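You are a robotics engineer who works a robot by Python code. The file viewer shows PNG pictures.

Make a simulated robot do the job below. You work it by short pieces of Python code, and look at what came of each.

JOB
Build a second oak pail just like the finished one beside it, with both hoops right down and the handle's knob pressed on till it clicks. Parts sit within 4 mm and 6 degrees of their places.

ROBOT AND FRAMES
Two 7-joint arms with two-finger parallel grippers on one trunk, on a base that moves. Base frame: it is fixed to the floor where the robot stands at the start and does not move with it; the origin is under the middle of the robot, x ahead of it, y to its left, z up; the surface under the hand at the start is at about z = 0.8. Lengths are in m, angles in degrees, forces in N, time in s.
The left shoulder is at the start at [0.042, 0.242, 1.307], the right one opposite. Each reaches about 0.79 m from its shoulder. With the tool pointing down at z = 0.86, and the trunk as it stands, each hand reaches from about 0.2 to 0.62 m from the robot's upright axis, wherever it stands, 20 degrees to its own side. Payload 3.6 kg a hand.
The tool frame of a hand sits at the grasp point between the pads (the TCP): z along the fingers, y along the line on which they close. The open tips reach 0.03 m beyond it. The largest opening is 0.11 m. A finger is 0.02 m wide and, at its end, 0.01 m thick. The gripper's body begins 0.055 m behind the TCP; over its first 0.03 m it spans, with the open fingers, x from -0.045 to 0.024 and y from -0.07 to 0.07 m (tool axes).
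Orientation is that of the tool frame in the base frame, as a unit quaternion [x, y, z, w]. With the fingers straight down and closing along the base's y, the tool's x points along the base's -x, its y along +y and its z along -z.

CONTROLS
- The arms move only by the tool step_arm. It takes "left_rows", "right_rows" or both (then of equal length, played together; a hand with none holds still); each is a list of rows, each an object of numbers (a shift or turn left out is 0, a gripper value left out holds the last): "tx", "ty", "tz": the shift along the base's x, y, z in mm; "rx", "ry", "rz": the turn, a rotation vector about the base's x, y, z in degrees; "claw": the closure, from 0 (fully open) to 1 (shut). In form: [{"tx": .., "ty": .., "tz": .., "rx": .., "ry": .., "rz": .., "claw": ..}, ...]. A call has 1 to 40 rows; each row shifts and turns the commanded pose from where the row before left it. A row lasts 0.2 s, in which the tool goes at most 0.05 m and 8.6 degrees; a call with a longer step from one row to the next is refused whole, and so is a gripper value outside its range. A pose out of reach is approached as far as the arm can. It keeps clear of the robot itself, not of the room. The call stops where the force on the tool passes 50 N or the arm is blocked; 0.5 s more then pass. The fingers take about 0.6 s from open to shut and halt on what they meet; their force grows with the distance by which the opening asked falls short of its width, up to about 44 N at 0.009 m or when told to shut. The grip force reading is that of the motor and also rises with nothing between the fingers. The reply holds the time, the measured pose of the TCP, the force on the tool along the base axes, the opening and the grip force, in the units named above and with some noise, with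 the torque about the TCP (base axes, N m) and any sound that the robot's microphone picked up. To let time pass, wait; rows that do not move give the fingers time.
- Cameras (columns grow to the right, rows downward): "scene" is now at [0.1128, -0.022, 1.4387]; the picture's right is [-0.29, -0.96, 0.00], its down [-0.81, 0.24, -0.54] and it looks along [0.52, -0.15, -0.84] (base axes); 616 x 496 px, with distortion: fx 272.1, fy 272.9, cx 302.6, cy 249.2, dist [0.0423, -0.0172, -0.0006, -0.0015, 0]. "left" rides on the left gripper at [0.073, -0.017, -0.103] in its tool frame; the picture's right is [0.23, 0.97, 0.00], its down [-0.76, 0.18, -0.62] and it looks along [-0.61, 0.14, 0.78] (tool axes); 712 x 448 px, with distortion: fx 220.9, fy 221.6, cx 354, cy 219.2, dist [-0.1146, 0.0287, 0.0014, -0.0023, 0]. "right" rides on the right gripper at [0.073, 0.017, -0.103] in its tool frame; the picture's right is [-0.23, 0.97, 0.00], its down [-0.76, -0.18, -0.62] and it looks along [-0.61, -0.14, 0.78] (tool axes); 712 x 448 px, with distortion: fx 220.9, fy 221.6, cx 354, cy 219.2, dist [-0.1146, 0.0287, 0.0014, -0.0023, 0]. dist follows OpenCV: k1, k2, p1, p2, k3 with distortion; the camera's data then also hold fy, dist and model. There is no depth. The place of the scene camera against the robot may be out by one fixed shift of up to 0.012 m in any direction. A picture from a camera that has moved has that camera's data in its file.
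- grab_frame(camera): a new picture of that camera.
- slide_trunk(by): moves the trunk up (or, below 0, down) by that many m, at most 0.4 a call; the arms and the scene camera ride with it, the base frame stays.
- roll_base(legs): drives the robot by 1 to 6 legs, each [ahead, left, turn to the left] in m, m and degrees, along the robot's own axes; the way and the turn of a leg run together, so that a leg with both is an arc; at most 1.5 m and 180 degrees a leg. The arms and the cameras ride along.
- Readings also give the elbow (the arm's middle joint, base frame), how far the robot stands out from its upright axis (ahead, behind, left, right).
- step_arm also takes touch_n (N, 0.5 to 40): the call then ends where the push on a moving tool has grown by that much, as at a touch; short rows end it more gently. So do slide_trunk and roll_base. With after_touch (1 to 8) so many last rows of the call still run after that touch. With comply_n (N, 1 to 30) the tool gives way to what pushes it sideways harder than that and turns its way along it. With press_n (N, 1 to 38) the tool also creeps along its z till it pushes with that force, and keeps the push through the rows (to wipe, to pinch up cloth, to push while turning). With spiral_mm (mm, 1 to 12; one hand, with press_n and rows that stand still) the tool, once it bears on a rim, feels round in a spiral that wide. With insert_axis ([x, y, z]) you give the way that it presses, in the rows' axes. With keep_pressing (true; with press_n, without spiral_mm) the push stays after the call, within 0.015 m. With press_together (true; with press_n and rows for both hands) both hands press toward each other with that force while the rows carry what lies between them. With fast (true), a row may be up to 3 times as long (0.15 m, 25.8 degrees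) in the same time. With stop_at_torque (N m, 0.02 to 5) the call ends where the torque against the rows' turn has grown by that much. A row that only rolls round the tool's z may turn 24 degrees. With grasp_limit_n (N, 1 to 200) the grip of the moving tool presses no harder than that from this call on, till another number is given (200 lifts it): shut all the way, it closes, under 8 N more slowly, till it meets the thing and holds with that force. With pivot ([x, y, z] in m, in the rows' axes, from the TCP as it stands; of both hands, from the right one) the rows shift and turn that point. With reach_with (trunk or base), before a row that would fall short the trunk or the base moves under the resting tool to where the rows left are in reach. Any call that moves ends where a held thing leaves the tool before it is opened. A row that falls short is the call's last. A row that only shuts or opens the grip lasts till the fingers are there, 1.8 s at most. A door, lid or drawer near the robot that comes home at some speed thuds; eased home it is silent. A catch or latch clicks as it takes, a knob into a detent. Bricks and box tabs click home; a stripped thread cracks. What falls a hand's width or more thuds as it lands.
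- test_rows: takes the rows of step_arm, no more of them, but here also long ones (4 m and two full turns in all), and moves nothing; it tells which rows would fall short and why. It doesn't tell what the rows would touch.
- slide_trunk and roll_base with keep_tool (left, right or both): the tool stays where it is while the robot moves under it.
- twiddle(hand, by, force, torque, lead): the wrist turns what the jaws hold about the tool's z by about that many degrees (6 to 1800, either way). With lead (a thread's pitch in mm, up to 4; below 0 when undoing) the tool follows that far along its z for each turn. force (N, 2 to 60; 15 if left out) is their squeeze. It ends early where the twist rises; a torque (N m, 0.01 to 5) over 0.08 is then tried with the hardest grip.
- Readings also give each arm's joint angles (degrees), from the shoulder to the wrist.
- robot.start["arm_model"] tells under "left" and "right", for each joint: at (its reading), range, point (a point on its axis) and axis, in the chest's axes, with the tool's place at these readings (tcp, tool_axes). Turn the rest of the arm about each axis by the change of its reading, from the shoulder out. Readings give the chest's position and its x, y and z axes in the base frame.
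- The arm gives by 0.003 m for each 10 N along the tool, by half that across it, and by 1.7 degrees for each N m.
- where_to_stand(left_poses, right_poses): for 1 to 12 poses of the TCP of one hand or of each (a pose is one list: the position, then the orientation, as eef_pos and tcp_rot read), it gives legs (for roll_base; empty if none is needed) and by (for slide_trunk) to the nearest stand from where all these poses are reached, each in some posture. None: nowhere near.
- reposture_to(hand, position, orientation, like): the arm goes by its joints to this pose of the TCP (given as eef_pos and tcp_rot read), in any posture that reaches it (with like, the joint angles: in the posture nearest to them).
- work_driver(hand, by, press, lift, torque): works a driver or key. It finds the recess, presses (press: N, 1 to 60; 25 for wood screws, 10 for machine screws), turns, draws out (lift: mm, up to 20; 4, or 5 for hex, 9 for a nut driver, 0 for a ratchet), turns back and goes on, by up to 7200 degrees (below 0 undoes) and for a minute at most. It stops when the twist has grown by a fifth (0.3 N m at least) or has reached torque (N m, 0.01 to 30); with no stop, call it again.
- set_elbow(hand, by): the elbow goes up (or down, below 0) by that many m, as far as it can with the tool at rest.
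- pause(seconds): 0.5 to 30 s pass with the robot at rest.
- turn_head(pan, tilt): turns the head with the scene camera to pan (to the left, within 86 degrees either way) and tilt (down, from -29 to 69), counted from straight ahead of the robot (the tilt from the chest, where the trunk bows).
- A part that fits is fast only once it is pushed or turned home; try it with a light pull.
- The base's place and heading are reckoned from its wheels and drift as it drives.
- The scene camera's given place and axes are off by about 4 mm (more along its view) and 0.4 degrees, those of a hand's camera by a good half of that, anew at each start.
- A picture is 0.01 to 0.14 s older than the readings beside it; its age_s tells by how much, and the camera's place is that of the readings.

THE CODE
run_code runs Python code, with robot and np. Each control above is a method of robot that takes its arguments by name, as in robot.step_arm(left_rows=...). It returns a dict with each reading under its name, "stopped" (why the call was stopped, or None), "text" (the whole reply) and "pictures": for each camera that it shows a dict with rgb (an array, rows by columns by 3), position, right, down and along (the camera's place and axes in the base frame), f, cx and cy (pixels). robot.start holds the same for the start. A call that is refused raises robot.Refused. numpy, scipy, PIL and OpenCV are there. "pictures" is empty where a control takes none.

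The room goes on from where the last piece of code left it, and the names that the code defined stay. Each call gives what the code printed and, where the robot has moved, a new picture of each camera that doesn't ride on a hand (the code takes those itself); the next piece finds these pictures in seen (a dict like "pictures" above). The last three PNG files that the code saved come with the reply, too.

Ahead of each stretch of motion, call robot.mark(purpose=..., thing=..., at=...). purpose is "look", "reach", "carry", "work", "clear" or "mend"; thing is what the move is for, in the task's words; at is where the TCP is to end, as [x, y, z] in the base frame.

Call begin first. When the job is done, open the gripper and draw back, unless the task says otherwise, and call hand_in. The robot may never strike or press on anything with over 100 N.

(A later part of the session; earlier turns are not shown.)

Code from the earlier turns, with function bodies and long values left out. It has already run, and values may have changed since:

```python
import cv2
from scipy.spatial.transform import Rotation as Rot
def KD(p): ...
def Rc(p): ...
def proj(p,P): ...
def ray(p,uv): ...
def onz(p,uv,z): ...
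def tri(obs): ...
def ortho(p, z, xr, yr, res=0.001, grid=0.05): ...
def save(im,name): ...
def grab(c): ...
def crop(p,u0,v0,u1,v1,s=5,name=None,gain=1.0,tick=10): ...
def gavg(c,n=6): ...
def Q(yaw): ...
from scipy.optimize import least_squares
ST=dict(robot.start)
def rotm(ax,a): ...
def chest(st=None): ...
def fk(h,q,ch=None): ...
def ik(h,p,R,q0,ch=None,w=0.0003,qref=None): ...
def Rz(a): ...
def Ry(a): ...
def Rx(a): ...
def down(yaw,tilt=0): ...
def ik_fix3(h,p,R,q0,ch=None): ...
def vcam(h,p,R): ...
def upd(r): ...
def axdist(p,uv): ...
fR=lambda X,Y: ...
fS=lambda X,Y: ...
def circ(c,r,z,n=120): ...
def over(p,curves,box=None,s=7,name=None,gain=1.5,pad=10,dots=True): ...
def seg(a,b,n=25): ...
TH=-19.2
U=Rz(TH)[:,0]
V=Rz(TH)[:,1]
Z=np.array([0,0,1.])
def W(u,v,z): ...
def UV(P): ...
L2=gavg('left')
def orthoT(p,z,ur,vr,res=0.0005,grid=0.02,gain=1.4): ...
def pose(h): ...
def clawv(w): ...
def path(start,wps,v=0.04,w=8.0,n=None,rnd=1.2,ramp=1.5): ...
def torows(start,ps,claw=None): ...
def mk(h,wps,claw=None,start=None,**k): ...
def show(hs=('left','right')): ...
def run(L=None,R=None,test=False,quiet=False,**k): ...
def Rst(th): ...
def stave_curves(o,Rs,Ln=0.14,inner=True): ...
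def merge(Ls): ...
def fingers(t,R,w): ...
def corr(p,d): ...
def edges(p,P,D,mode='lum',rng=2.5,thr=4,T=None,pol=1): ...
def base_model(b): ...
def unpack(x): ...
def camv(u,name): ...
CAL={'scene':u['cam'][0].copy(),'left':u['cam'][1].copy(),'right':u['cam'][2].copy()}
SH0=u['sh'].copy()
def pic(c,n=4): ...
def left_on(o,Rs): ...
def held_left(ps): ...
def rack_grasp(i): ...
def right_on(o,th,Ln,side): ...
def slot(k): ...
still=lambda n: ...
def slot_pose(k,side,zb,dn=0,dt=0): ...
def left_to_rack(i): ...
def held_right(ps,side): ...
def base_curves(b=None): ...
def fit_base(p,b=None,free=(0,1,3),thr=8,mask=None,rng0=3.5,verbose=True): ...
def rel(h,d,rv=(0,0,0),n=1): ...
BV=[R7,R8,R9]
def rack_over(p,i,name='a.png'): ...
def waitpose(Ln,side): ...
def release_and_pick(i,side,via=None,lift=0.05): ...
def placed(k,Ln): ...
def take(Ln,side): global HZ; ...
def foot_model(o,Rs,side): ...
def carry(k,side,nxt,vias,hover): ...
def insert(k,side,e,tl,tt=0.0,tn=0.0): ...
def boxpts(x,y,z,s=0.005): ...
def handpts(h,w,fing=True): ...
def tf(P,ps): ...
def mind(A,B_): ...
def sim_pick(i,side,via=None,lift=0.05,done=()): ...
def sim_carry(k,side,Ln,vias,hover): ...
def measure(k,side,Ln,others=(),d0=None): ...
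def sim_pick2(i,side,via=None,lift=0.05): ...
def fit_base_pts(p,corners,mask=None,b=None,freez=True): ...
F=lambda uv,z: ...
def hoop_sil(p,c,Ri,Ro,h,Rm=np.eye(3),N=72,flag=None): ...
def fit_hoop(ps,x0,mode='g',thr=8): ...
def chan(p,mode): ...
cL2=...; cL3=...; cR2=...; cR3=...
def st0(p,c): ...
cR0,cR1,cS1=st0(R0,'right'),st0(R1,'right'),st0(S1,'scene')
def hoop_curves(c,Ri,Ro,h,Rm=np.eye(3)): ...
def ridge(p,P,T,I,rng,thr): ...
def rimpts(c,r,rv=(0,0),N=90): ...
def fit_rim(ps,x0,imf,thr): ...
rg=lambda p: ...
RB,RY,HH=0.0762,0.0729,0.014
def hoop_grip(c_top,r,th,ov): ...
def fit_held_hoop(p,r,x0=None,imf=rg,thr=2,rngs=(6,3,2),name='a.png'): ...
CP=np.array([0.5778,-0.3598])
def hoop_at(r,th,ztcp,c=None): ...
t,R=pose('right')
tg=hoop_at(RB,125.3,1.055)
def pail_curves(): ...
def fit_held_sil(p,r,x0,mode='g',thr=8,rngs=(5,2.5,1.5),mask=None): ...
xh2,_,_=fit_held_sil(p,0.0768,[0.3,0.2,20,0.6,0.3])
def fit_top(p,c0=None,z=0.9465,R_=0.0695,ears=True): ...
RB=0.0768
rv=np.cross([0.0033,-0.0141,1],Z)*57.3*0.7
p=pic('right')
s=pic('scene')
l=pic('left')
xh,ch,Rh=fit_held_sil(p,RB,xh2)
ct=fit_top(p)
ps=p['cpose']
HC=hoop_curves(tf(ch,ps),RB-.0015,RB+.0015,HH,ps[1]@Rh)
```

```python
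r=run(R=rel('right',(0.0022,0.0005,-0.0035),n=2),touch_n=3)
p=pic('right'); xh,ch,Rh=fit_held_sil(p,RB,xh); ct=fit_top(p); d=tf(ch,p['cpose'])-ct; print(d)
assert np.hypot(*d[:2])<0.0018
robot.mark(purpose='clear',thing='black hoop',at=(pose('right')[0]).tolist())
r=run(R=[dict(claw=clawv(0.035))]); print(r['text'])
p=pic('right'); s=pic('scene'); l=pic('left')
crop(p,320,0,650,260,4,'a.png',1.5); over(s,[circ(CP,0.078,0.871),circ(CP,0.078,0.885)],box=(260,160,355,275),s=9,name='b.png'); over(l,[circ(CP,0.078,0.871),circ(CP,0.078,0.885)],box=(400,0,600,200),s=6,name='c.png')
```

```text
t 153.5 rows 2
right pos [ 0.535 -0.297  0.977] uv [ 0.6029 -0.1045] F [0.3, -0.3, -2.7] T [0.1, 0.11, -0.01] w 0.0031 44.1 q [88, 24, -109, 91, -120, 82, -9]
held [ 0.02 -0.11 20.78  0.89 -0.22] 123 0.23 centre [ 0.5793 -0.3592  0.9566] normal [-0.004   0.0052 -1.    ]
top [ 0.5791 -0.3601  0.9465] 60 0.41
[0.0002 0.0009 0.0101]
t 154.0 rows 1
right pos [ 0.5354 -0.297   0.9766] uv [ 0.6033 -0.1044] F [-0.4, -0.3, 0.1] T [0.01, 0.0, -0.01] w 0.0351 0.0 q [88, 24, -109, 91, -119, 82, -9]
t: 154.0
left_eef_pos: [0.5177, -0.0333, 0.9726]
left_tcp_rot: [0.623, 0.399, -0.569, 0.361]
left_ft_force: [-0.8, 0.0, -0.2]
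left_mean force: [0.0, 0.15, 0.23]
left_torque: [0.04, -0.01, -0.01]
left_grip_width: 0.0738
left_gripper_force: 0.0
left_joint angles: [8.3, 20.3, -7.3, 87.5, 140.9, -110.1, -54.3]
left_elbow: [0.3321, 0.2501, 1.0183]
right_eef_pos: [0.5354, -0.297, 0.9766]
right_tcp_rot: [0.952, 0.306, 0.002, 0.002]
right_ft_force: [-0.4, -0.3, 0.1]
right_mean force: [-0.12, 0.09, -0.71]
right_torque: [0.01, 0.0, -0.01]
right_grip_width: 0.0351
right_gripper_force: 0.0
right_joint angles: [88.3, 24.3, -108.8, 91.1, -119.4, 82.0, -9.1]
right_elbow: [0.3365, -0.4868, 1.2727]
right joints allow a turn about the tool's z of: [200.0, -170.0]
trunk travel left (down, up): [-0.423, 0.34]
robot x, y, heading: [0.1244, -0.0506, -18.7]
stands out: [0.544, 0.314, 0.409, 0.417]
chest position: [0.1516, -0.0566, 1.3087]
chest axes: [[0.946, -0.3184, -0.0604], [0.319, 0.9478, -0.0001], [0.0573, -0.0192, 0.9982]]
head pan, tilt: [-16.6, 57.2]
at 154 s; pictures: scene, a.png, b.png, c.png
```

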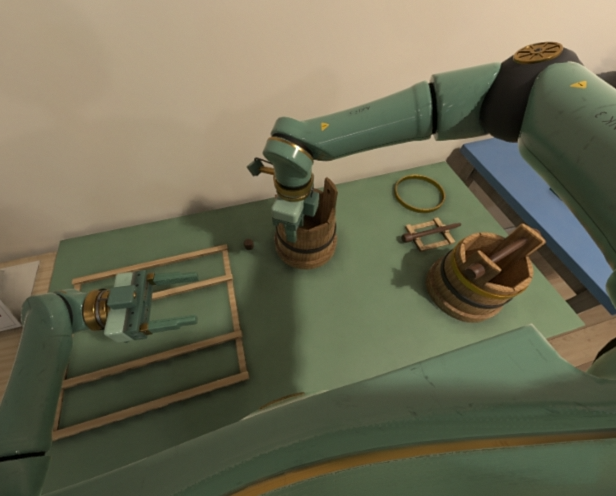

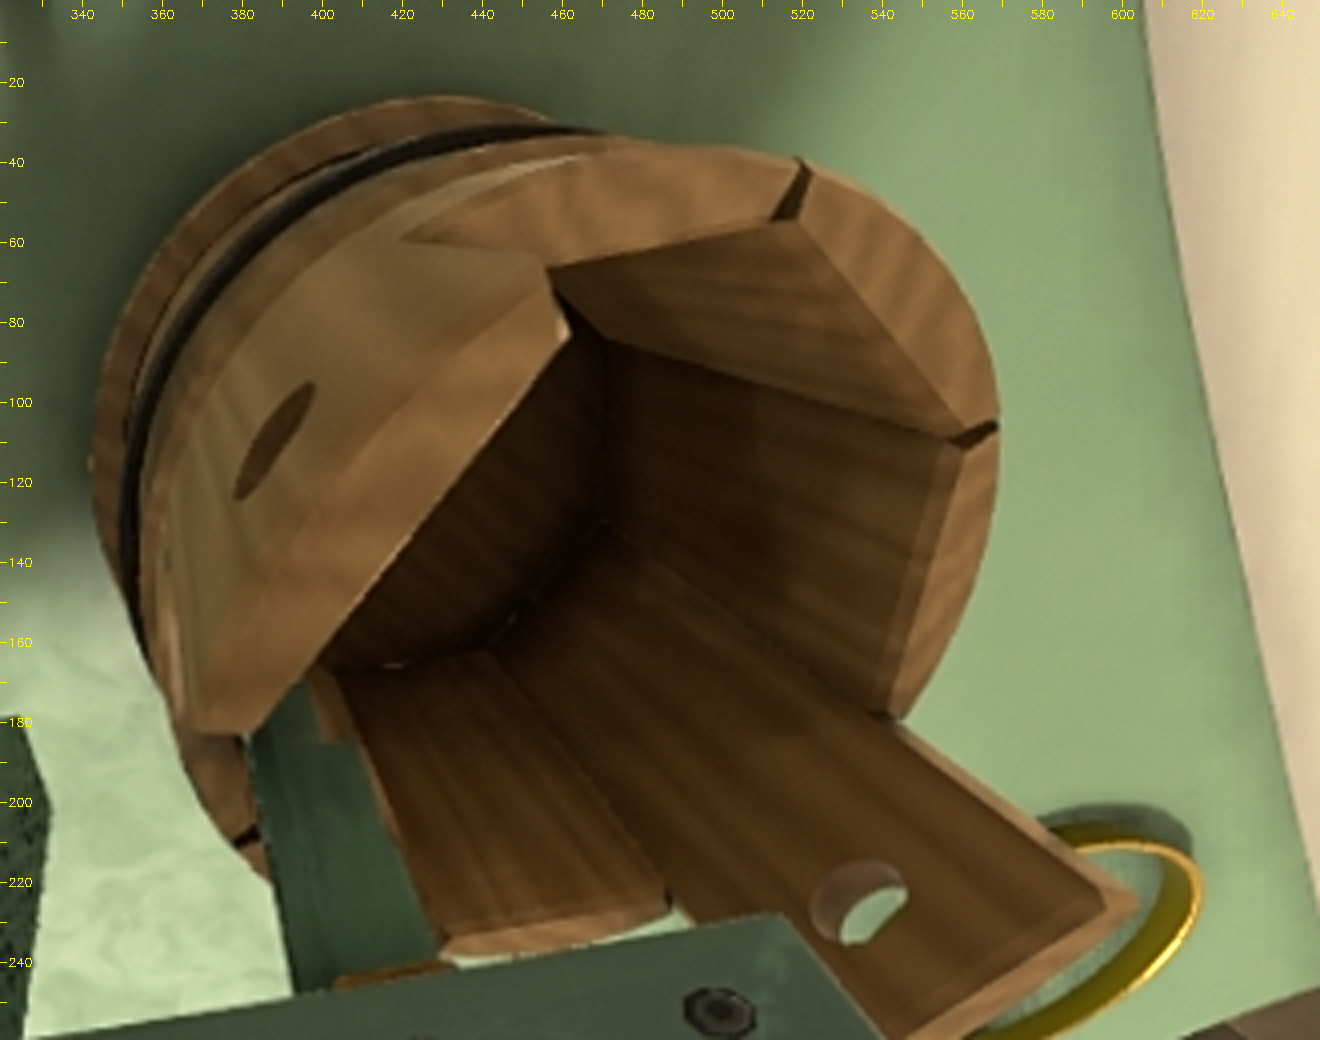

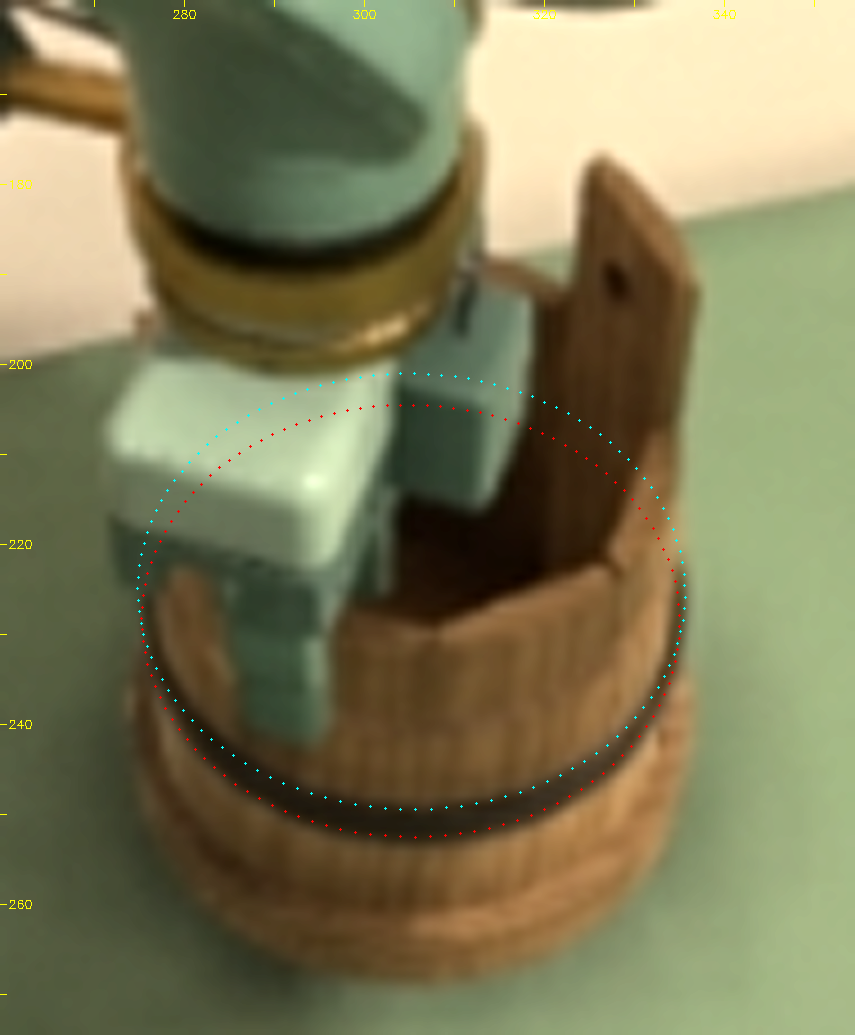

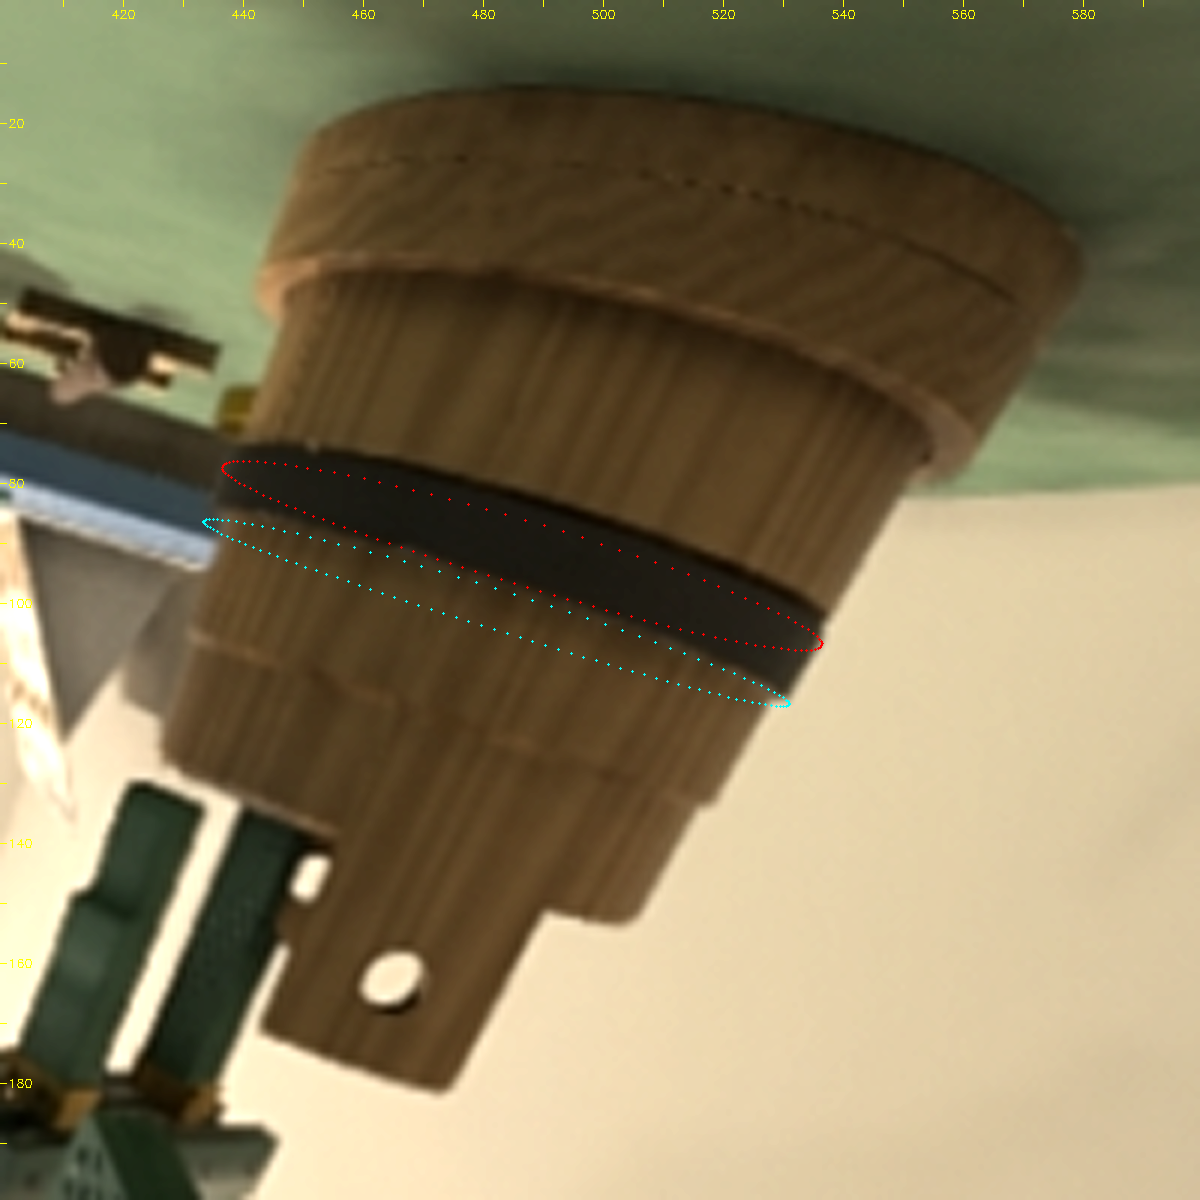

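```python
def unwrap(p,c,R_,z0=0.795,z1=1.005,res=0.00025,span=70):
    a0=np.degrees(np.arctan2(*(p['position'][:2]-np.array(c[:2]))[::-1])); a=np.radians(a0+np.linspace(-span,span,300)); z=np.arange(z1,z0,-res)
    A,Zz=np.meshgrid(a,z); uv=proj(p,np.c_[c[0]+R_*np.cos(A).ravel(),c[1]+R_*np.sin(A).ravel(),Zz.ravel()]).astype(np.float32)
    im=np.clip(cv2.remap(p['rgb'],uv[:,0].reshape(A.shape),uv[:,1].reshape(A.shape),cv2.INTER_CUBIC)*1.6,0,255).astype(np.uint8)
    for zz in np.arange(0.80,1.001,0.01):
        r_=int(round((z1-zz)/res)); cv2.line(im,(140,r_),(160,r_),(0,255,255),1); cv2.putText(im,'%.2f'%zz,(163,r_+4),0,0.35,(255,255,0),1)
    return im
CF=np.array([0.2346,-0.599])@Rz(SH0[2])[:2,:2].T+SH0[:2]/1000; print(CF)
cur=[circ(CF,0.0695,0.947),circ(CF,0.0783,0.868),circ(CF,0.0783,0.882),circ(CF,0.075,0.914),circ(CF,0.075,0.928)]
over(l,cur,s=10,name='b.png',pad=30); over(cR3,cur,s=7,name='c.png',pad=25)
save(np.hstack([unwrap(l,CP,0.0783),unwrap(l,CF,0.0783),unwrap(cR3,CF,0.0783),unwrap(s,CP,0.0783),unwrap(s,CF,0.0783)]),'a.png')
```

```text
[ 0.2379 -0.5973]
at 154 s; pictures: b.png, c.png, a.png
```

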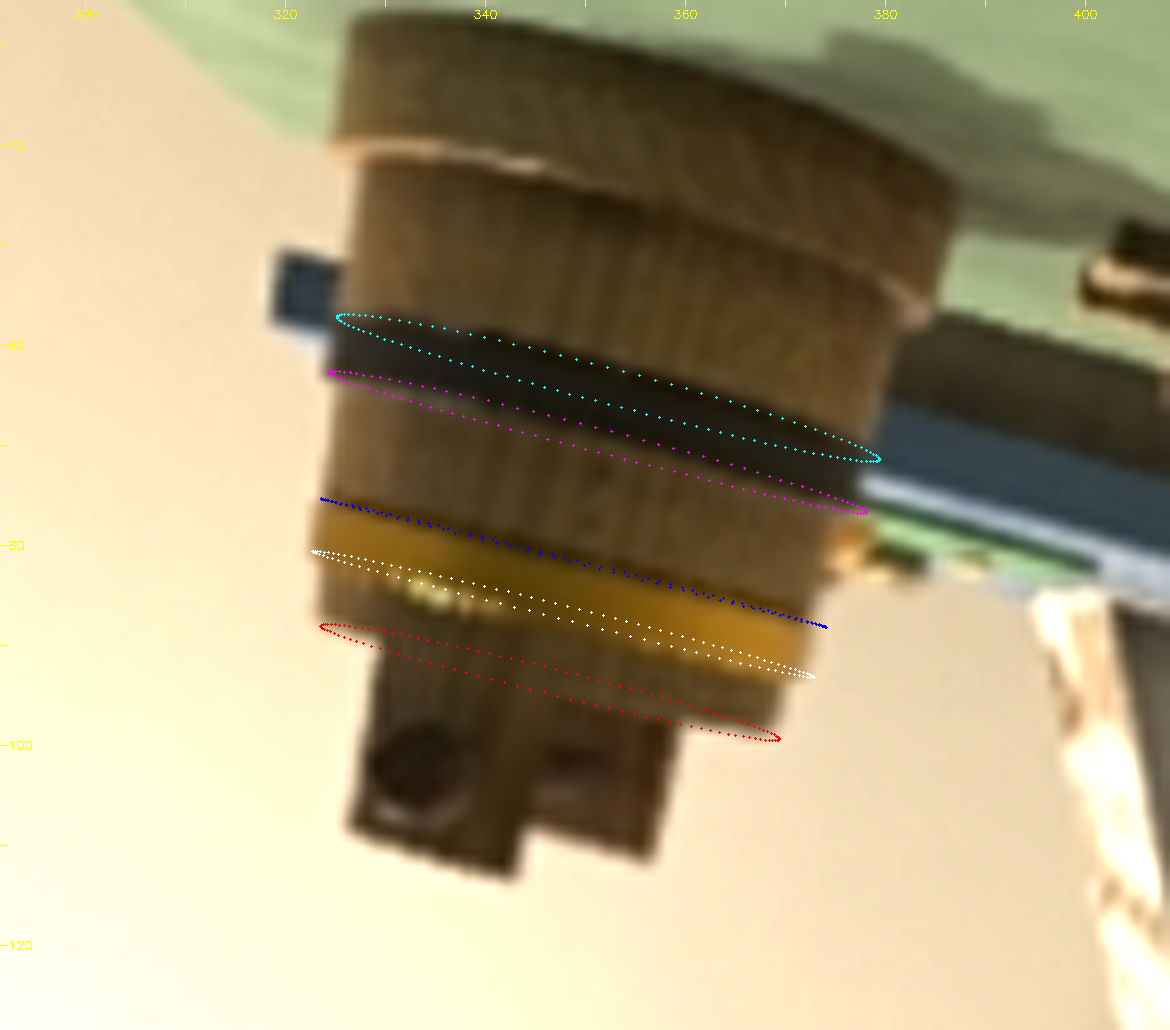

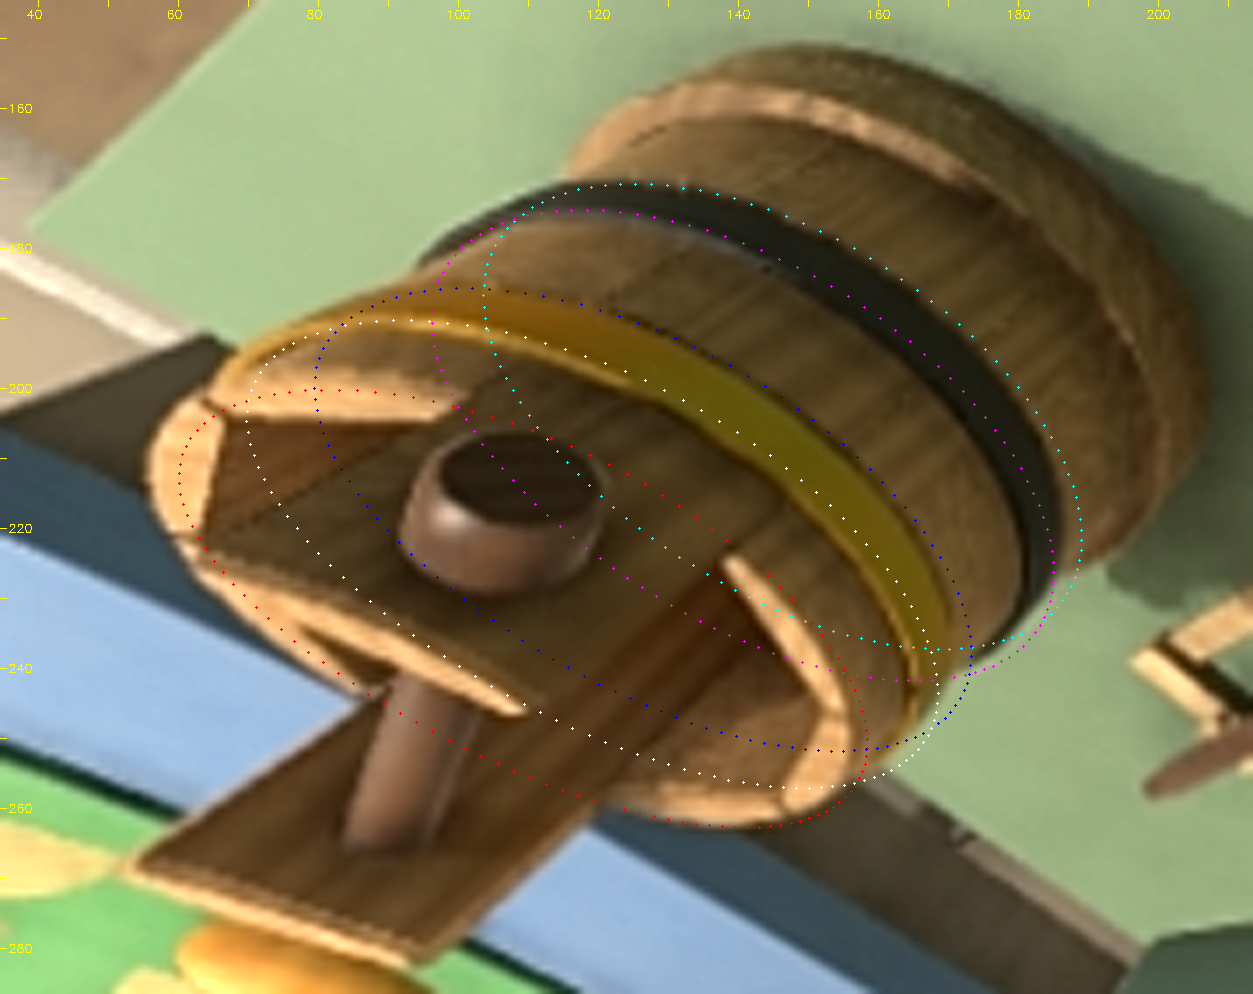

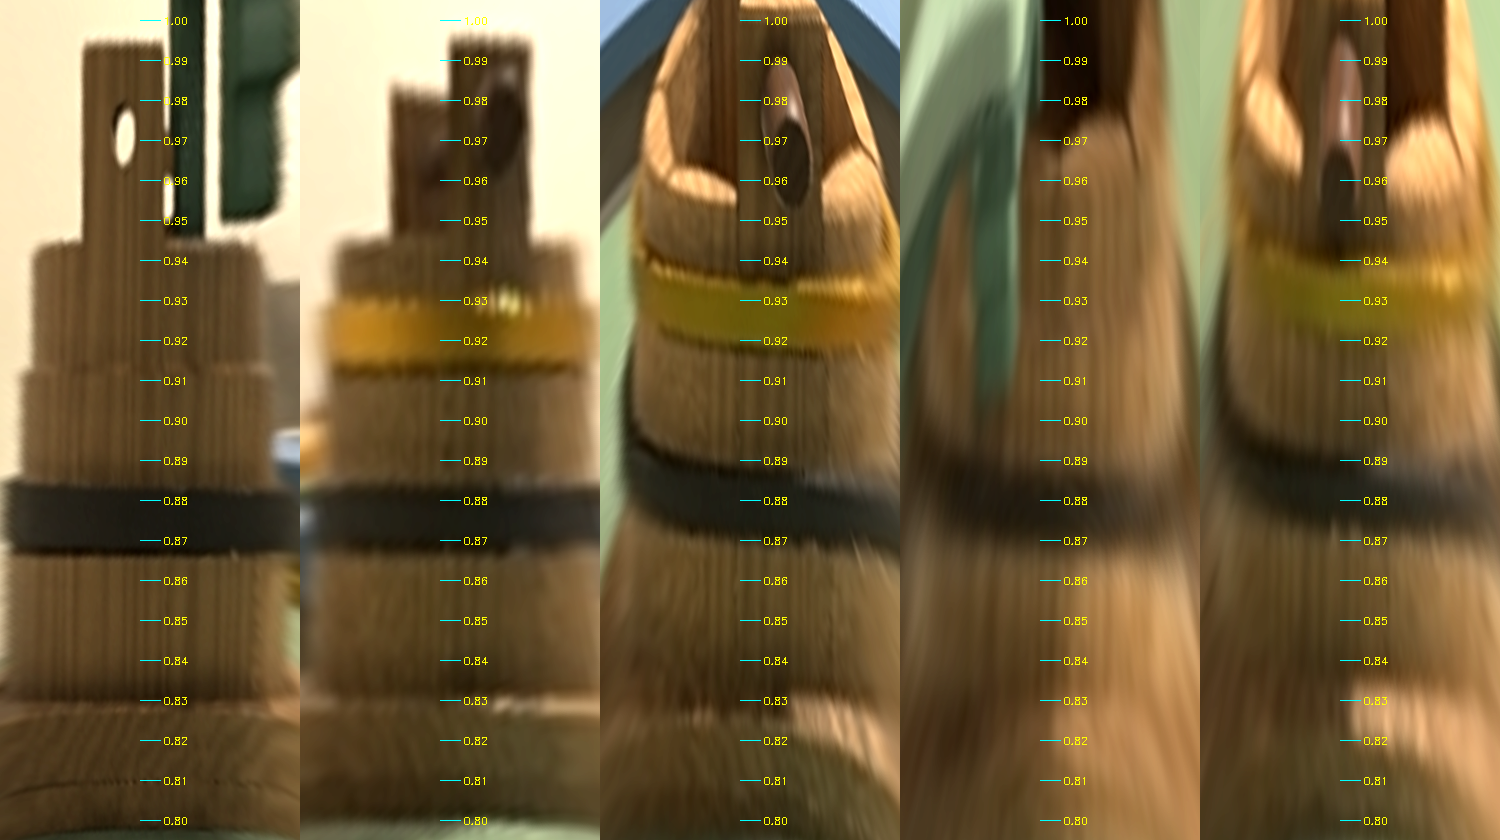

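```python
X=onz(cR1,[fR(100,657),fR(76,798),fR(228,678),fR(208,816)],0.974); print('model left',X,np.linalg.norm(X[0]-X[2]),np.linalg.norm(X[0]-X[1]))
g2=lambda X,Y:(205+X/7-.5,70+Y/7-.5)
X=onz(cR2,[g2(1124,585),g2(1135,725),g2(1000,598),g2(1012,740)],0.974); print('model right',X,np.linalg.norm(X[0]-X[2]),np.linalg.norm(X[0]-X[1]))
g1=lambda X,Y:(360+X/9-.5,15+Y/9-.5); g0=lambda X,Y:(110+X/6-.5,60+Y/6-.5)
tip,e1=tri([(cR1,g1(958,822)),(cR0,g0(210,379)),(cS1,fS(572,485))]); hd,e2=tri([(cR1,g1(152,295)),(cR0,g0(768,418)),(cS1,fS(103,467))]); print(tip,e1,hd,e2,np.linalg.norm(tip-hd),UV(tip),UV(hd))
X=onz(cR1,[g1(190,225),g1(122,368),g1(300,288),g1(222,434),g1(600,540),g1(555,610),g1(925,765),g1(885,815),g1(958,795),g1(935,838)],(tip[2]+hd[2])/2); print(UV(X))
KN,e3=tri([(corr(L2,CAL['left']),(337.7,181.3)),(cR3,(434.3,193)),(cR0,(439.2,199))]); print(KN,e3,UV(KN))
def cyl(c,ax,r,h,n=40):
    ax=np.array(ax,float); ax/=np.linalg.norm(ax); a=np.cross(ax,[0.3,0.5,0.81]); a/=np.linalg.norm(a); b_=np.cross(ax,a); t=np.linspace(0,2*np.pi,n); ring=r*(np.outer(np.cos(t),a)+np.outer(np.sin(t),b_))
    return [np.array(c)+ring,np.array(c)+ring+h*ax]
ims=[]
for q in [cL2,cR3,cL3,l,s,p]+BV[5:7]:
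    uv=proj(q,KN-0.01*Z)[0]; print(uv)
    if 20<uv[0]<q['rgb'].shape[1]-20 and 20<uv[1]<q['rgb'].shape[0]-20:
        u0,v0=int(uv[0])-20,int(uv[1])-20; ims.append(over(q,cyl([KN[0],KN[1],0.7995],Z,0.012,0.02,20),box=(u0,v0,u0+40,v0+40),s=7))
save(np.hstack(ims),'a.png')
```

```text
model left [[ 0.259  -0.5059  0.974 ]
 [ 0.2305 -0.5016  0.974 ]
 [ 0.2575 -0.5268  0.974 ]
 [ 0.2295 -0.5244  0.974 ]] 0.02091165998233108 0.028788288156189855
model right [[ 0.2412 -0.6933  0.974 ]
 [ 0.2152 -0.6905  0.974 ]
 [ 0.2432 -0.6724  0.974 ]
 [ 0.2168 -0.6685  0.974 ]] 0.020986007186177498 0.02612512551564999
[ 0.3621 -0.7505  0.8199] [1.2446057919981506, 1.2896482445219286, 0.18214329606855106] [ 0.4212 -0.5819  0.8198] [1.600811289482144, 1.1639160763020437, 0.28694989341102783] 0.17863599214764078 [ 0.5888 -0.5897  0.8199] [ 0.5891 -0.411   0.8198]
[[ 0.6022 -0.4102  0.8199]
 [ 0.5789 -0.4101  0.8199]
 [ 0.603  -0.431   0.8199]
 [ 0.578  -0.4302  0.8199]
 [ 0.5955 -0.498   0.8199]
 [ 0.5822 -0.4975  0.8199]
 [ 0.5949 -0.5754  0.8199]
 [ 0.5841 -0.5745  0.8199]
 [ 0.594  -0.5847  0.8199]
 [ 0.5857 -0.586   0.8199]]
[ 0.6575 -0.225   0.8164] [0.22349381037185287, 0.8755837334168348, 0.8342282227029281] [0.695  0.0037 0.8164]
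[338.2166 178.9654]
[433.2333 191.217 ]
[252.2137 258.4931]
[660.03     6.7439]
[248.834  244.8301]
[330.312  -27.8017]
[413.3772  55.4183]
[417.9501  52.5936]
at 154 s; pictures: a.png
```

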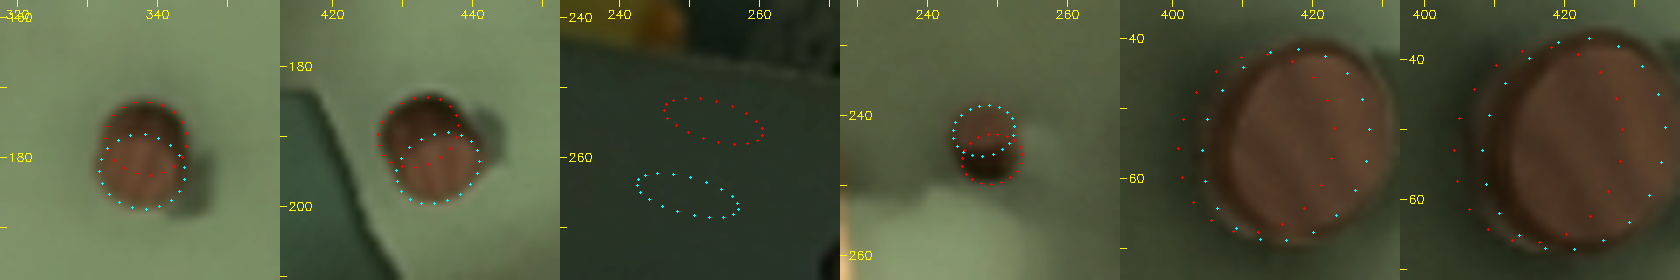

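```python
NL=Rz(80.3)[:,0]; ZH=0.972; BETA=40
cp,cR=chest(); ch2=(cp-0.19*V,cR)
def rod_grip(headc,yaw):
    R=down(yaw,BETA); d=Rz(yaw)[:,0]; return headc-0.004*d-0.021*R[:,2],R
def simik(h,s0,q,wps,ch_):
    for nm,wp in wps:
        worst=0; qs=[]
        for pp,RR in path(s0,[wp],v=0.06,w=15):
            q,e,a=ik(h,pp,RR,q,ch_); worst=max(worst,e,a); qs.append(q)
        print(nm,np.round(q).astype(int),round(worst,1),'q5',np.round([np.min(np.array(qs)[:,4]),np.max(np.array(qs)[:,4])])); s0=wp
t,R=pose('right'); H0=np.r_[CP,ZH]
simik('right',(t-0.19*V,R),np.array(ST['right_joint angles']),[('brass',hoop_grip([0.5176,-0.7575,0.8145],0.0735,125.3,0.008)),('up',hoop_grip([0.5176,-0.7575,1.03],0.0735,125.3,0.008)),('over',hoop_at(0.0735,125.3,1.05)),('down',hoop_at(0.0735,125.3,0.98)),('rod',rod_grip(W(0.59,-0.421,0.819),TH-90)),('ins0',rod_grip(H0-0.249*NL,80.3)),('ins1',rod_grip(H0-0.081*NL,80.3))],ch2)
t,R=pose('left')
simik('left',(t-0.19*V,R),np.array(ST['left_joint angles']),[('pre',(np.r_[KN[:2],0.89],down(-99.7))),('knob',(np.r_[KN[:2],0.835],down(-99.7))),('wait',(H0+0.2*NL,down(-99.7,90))),('press',(H0+0.105*NL,down(-99.7,90)))],ch2)
```

```text
brass [  71   29 -109   47 -102   64  -51] 0.0 q5 [-119. -102.]
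up [  97   44 -109   78 -110   89  -48] 0.0 q5 [-110. -103.]
over [  96   -8 -108   65 -106   89   -9] 0.0 q5 [-111. -106.]
down [  86   -9 -108   59 -112   85   -9] 0.0 q5 [-112. -108.]
rod [  65   12 -111   62 -160  111  -60] 0.0 q5 [-160. -114.]
ins0 [ 76  11 -91   2 -84 111  29] 20.7 q5 [-157.  -84.]
ins1 [ 75  -5 -91   2 -81 102  46] 27.2 q5 [-84. -81.]
pre [  45   -1   -9   51   42 -114  -36] 0.0 q5 [ 42. 137.]
knob [ 48  -2  -9  34  33 -95 -45] 0.0 q5 [33. 40.]
wait [  30   24   -7   49  151 -111  -67] 0.0 q5 [ 41. 151.]
press [  29   14   -8   55  138 -100  -69] 0.0 q5 [138. 149.]
at 154 s; pictures: none, as the robot has not moved
```

```python
RY=0.0735
gY=hoop_grip([0.5176,-0.7575,0.8145],RY,125.3,0.007)
t,R=pose('right'); SA=pic('scene')
robot.mark(purpose='reach',thing='brass hoop',at=gY[0].tolist())
run(R=mk('right',[(t+0.03*Z+0.004*Rz(125.3)[:,0],R,0.02),(t+0.08*Z-0.03*V,R)],v=0.03))
r=upd(robot.roll_base(legs=[[0.0,-0.19,0.0]])); print(r['stopped'],r['robot x, y, heading'],UV(r['chest position'])); show()
p=pic('right'); s=pic('scene'); l=pic('left')
crop(p,0,0,712,448,2,'a.png',1.3); over(s,[circ(CP,0.0783,0.868),circ(CP,0.0695,0.947),circ(CP,0.0695,0.997)],s=9,name='b.png',pad=15); crop(l,0,0,712,448,2,'c.png',1.3)
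```

```text
t 155.6 rows 6
right pos [ 0.5255 -0.3247  1.0575] uv [ 0.6031 -0.1338] F [0.5, 0.1, 0.5] T [-0.01, -0.01, -0.04] w 0.0351 0.0 q [98, 31, -107, 99, -115, 89, -14]
None [0.0709, -0.2226, -18.8] [ 0.164  -0.1914  1.3095]
left pos [ 0.4577 -0.2098  0.9731] uv [ 0.5012 -0.0476] F [0.5, -0.5, 0.4] T [0.02, 0.0, 0.01] w 0.0738 0.1 q [8, 20, -7, 88, 141, -110, -54]
right pos [ 0.4666 -0.5019  1.0561] uv [ 0.6057 -0.3205] F [0.4, -0.3, 0.0] T [0.06, -0.02, 0.0] w 0.0351 0.0 q [98, 31, -107, 99, -115, 89, -14]
at 157 s; pictures: scene, a.png, b.png, c.png
```

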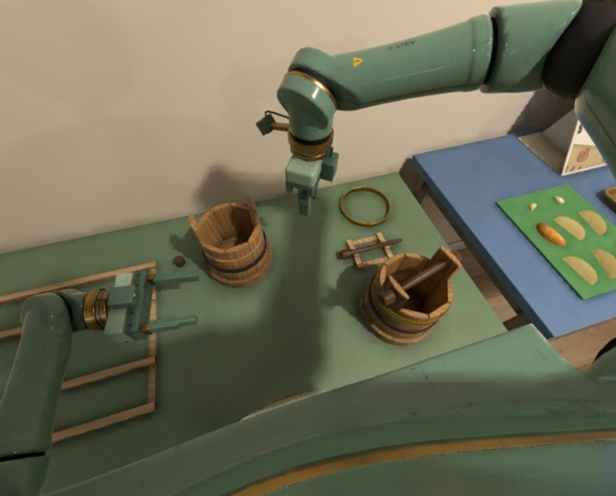

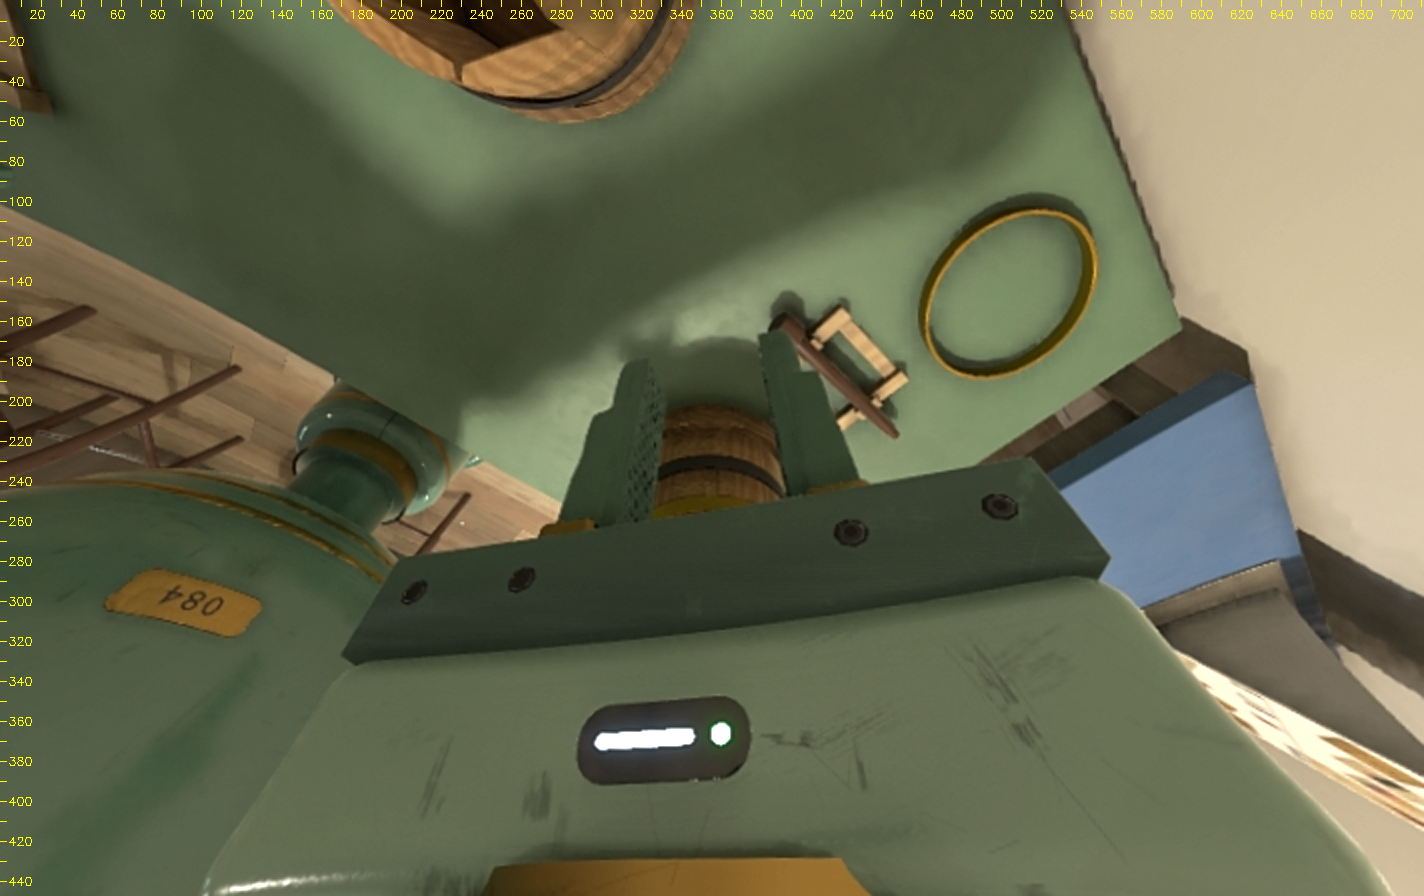

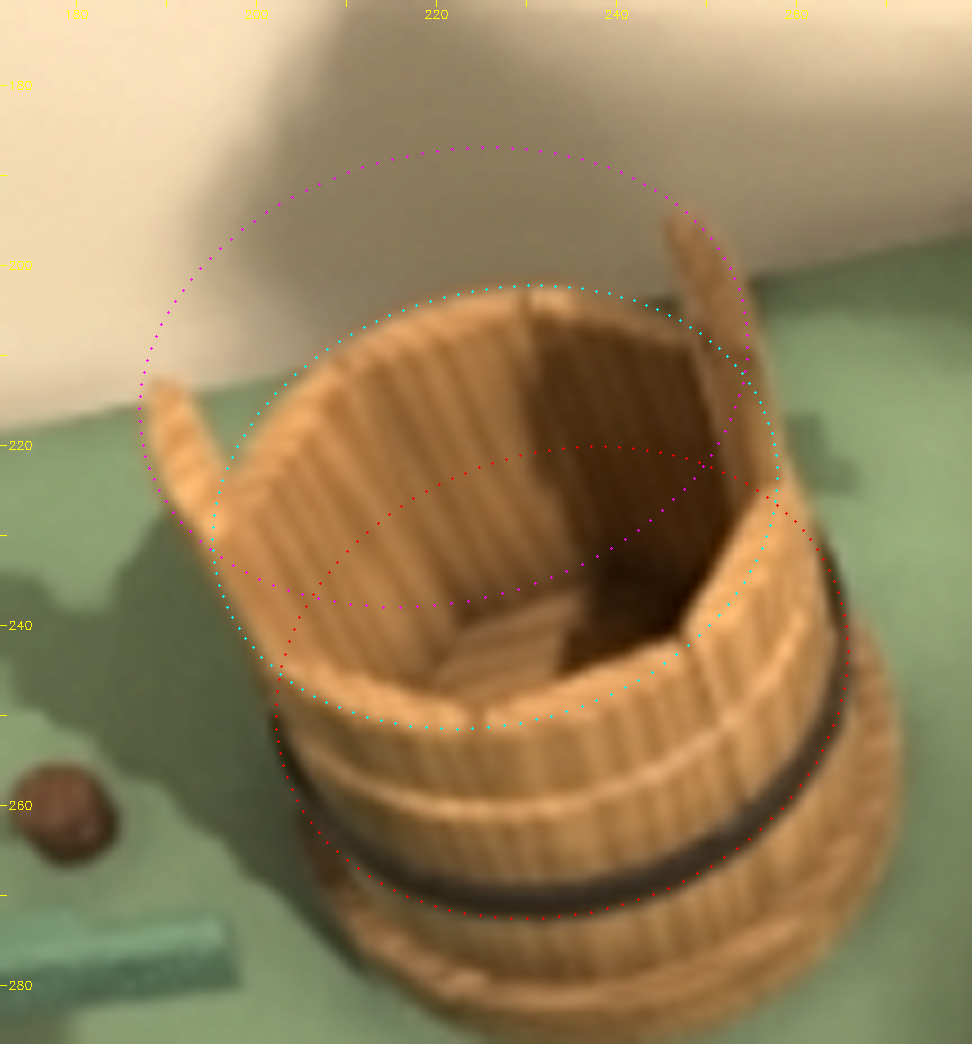

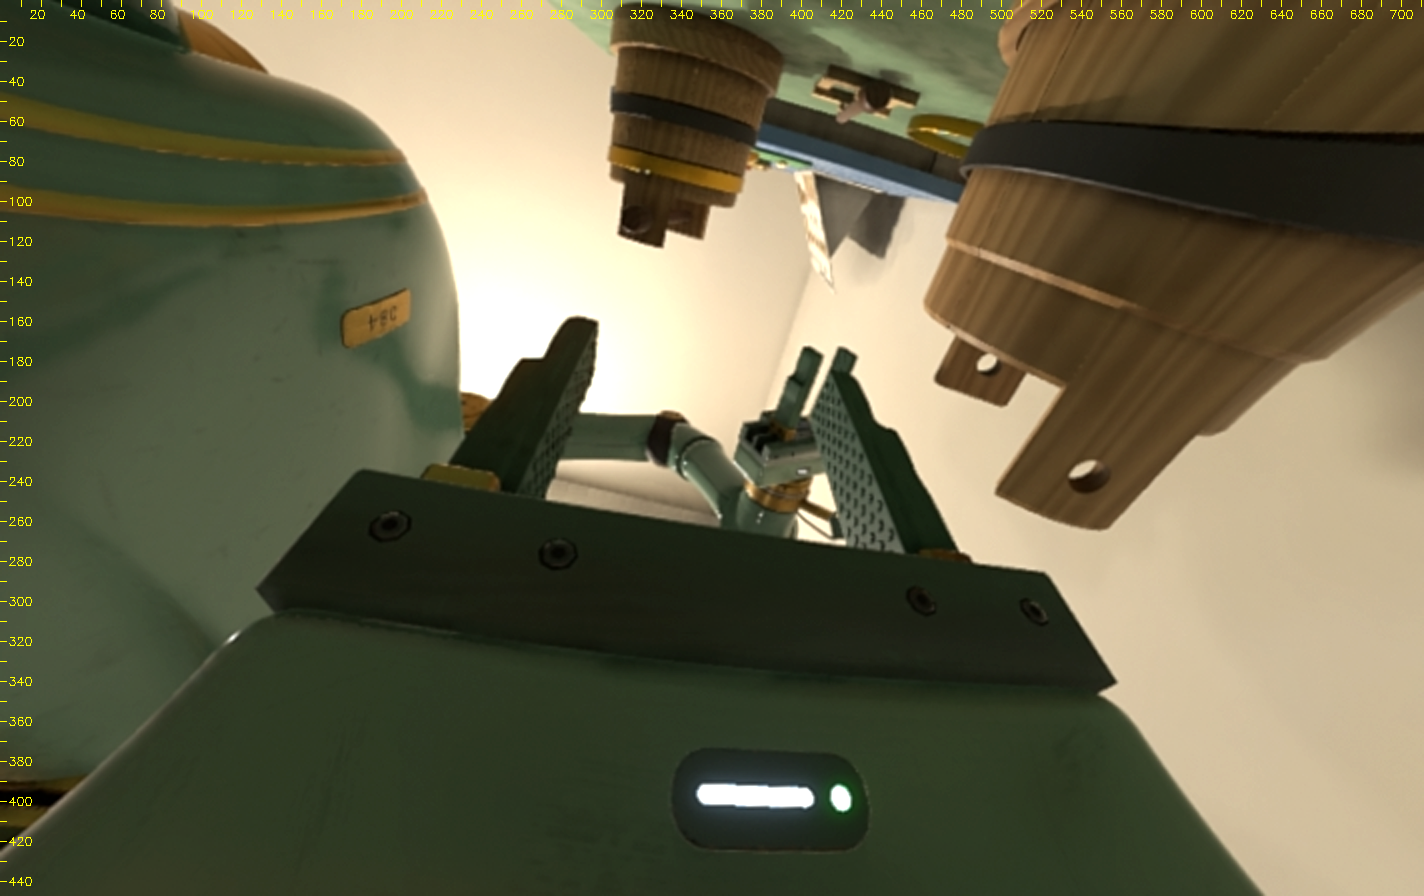

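```python
LV=l; SV=s
HY=fit_rim([p,s],[0.5176,-0.7575,0.8147,0.073],rg,12)
gY=hoop_grip([HY[0],HY[1],0.8145],RY,125.3,0.007)
r=run(R=mk('right',[(gY[0]+0.07*Z,gY[1]),(gY[0]+0.022*Z,None,0.022)],v=0.036))
p=pic('right')
HY2=fit_rim([p],[HY[0],HY[1],0.8145,RY],rg,12)
over(p,hoop_curves(np.array([HY[0],HY[1],0.7995]),RY-.0015,RY+.0015,0.015),s=4,name='a.png',pad=40)
print(gY[0],p['cpose'][0])
```

```text
[ 518.8 -759.7  812.6   73.2    0.4   -0.     0.6   -0.4    0.    -0.6] [90, 75] 0.0992268615104544
t 159.7 rows 11
right pos [ 0.4763 -0.6964  0.8604] uv [ 0.6788 -0.501 ] F [0.0, -0.2, 0.5] T [0.01, -0.03, -0.02] w 0.0351 0.0 q [73, 33, -107, 54, -106, 67, -49]
[ -2933.7 -11419.8 -16904.1   8769.3      0.      -0.      -0. ] [82] 0.2028248640896127
[ 0.4764 -0.6997  0.8375] [ 0.4779 -0.6967  0.8601]
at 160 s; pictures: scene, a.png
```

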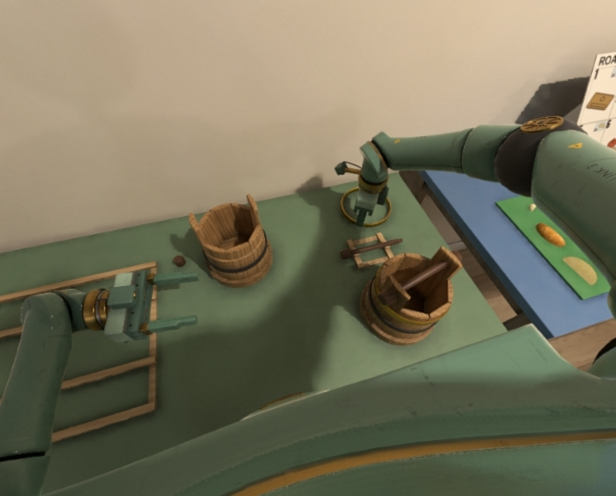

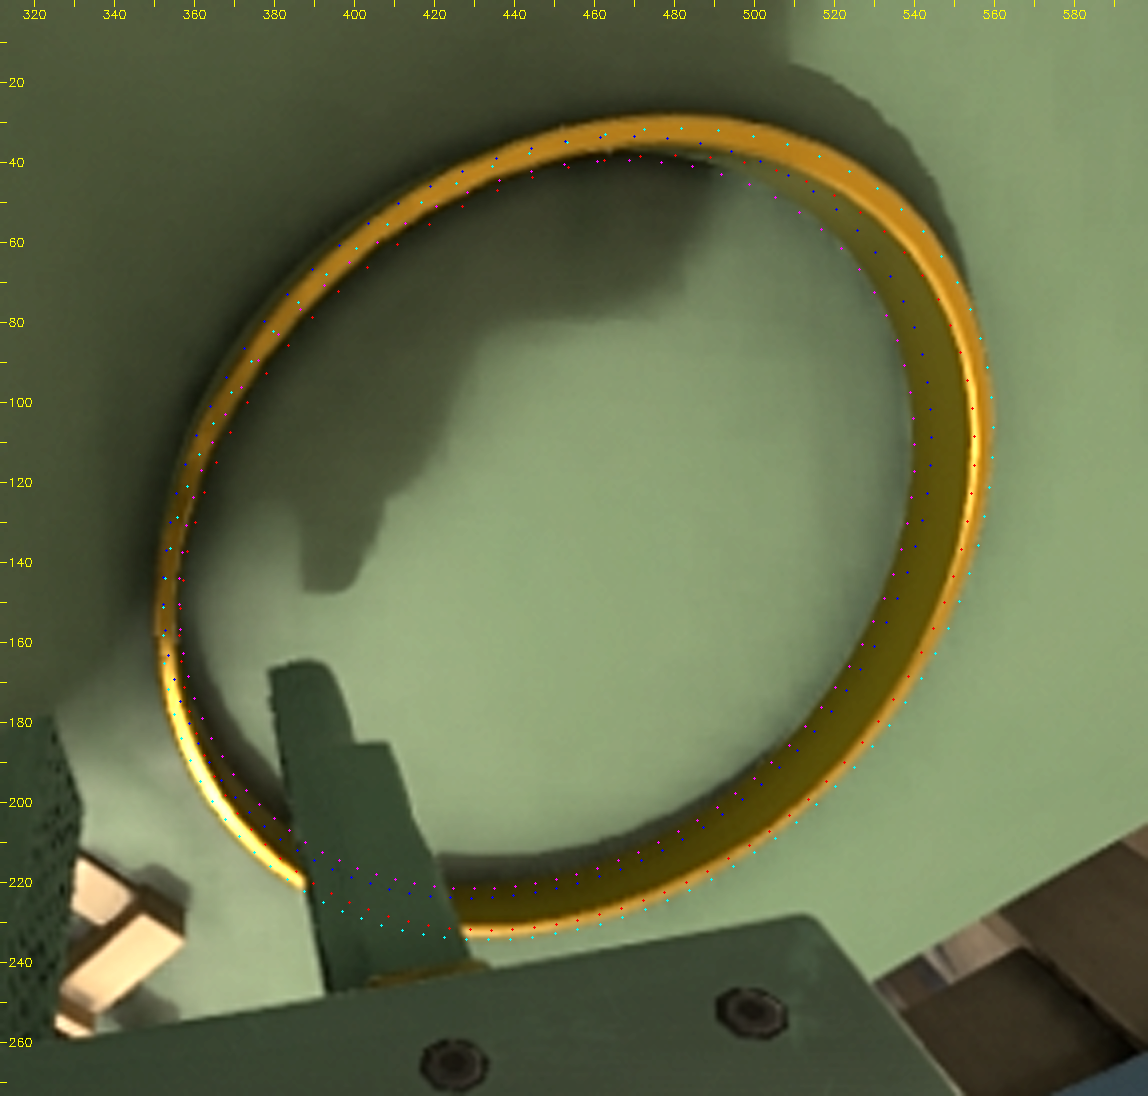

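```python
r=run(R=mk('right',[(gY[0]+np.array([0,0.0015,-0.001]),gY[1])],v=0.012)+still(1)+[dict(claw=1)])
assert 0.002<ST['right_grip_width']<0.0045
p=pic('right'); xh,ch,Rh=fit_held_hoop(p,RY,thr=12,name=None)
CP=np.array([0.5780,-0.3605])
t,R=pose('right'); tg=hoop_at(RY,170.3,1.05)
robot.mark(purpose='carry',thing='brass hoop',at=hoop_at(RY,170.3,0.98)[0].tolist())
run(R=mk('right',[(t+0.03*Z,R,0.015),hoop_at(RY,155,1.06,CP-0.2*V[:2]),(tg[0]+0.004*Z-0.02*V,tg[1]),tg+(0.015,)],v=0.036))
p=pic('right'); s=pic('scene'); l=pic('left'); xh,ch,Rh=fit_held_hoop(p,RY,xh,imf=lambda p:p['rgb'][...,0]*0.7-p['rgb'][...,2],thr=15,name=None)
ct=fit_top(p)
ps=p['cpose']; HC=hoop_curves(tf(ch,ps),RY-.0015,RY+.0015,0.015,ps[1]@Rh); print(tf(ch,ps),(ps[1]@Rh)[:,2])
over(p,[circ(ct,0.0695,0.9465),circ(ct,0.0695,0.9965)]+HC[::3],s=4,name='a.png',pad=25); over(s,pail_curves()+HC[1::2],s=9,name='b.png',pad=18); over(l,pail_curves()+HC[1::2],box=(410,110,630,290),s=6,name='c.png')
```

```text
t 161.5 rows 6
right pos [ 0.4781 -0.6991  0.8371] uv [ 0.6814 -0.503 ] F [-1.0, 0.2, 0.2] T [-0.04, -0.03, -0.05] w 0.0026 44.1 q [70, 30, -106, 48, -104, 65, -52]
held hoop [ 0.16 -0.26 23.83 -0.13 -0.49] 79 0.21
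t 165.4 rows 17
right pos [ 0.5038 -0.3462  1.0499] uv [ 0.5896 -0.1613] F [0.6, -0.5, -1.1] T [0.04, 0.14, -0.01] w 0.0026 44.3 q [96, 5, -107, 82, -111, 89, -49]
held hoop [ 0.77  0.53 23.27  1.46 -0.2 ] 78 0.23
top [ 0.5788 -0.3587  0.9465] 76 0.2
[ 0.578  -0.3585  1.0239] [-0.0295  0.0004 -0.9996]
at 165 s; pictures: scene, a.png, b.png, c.png
```

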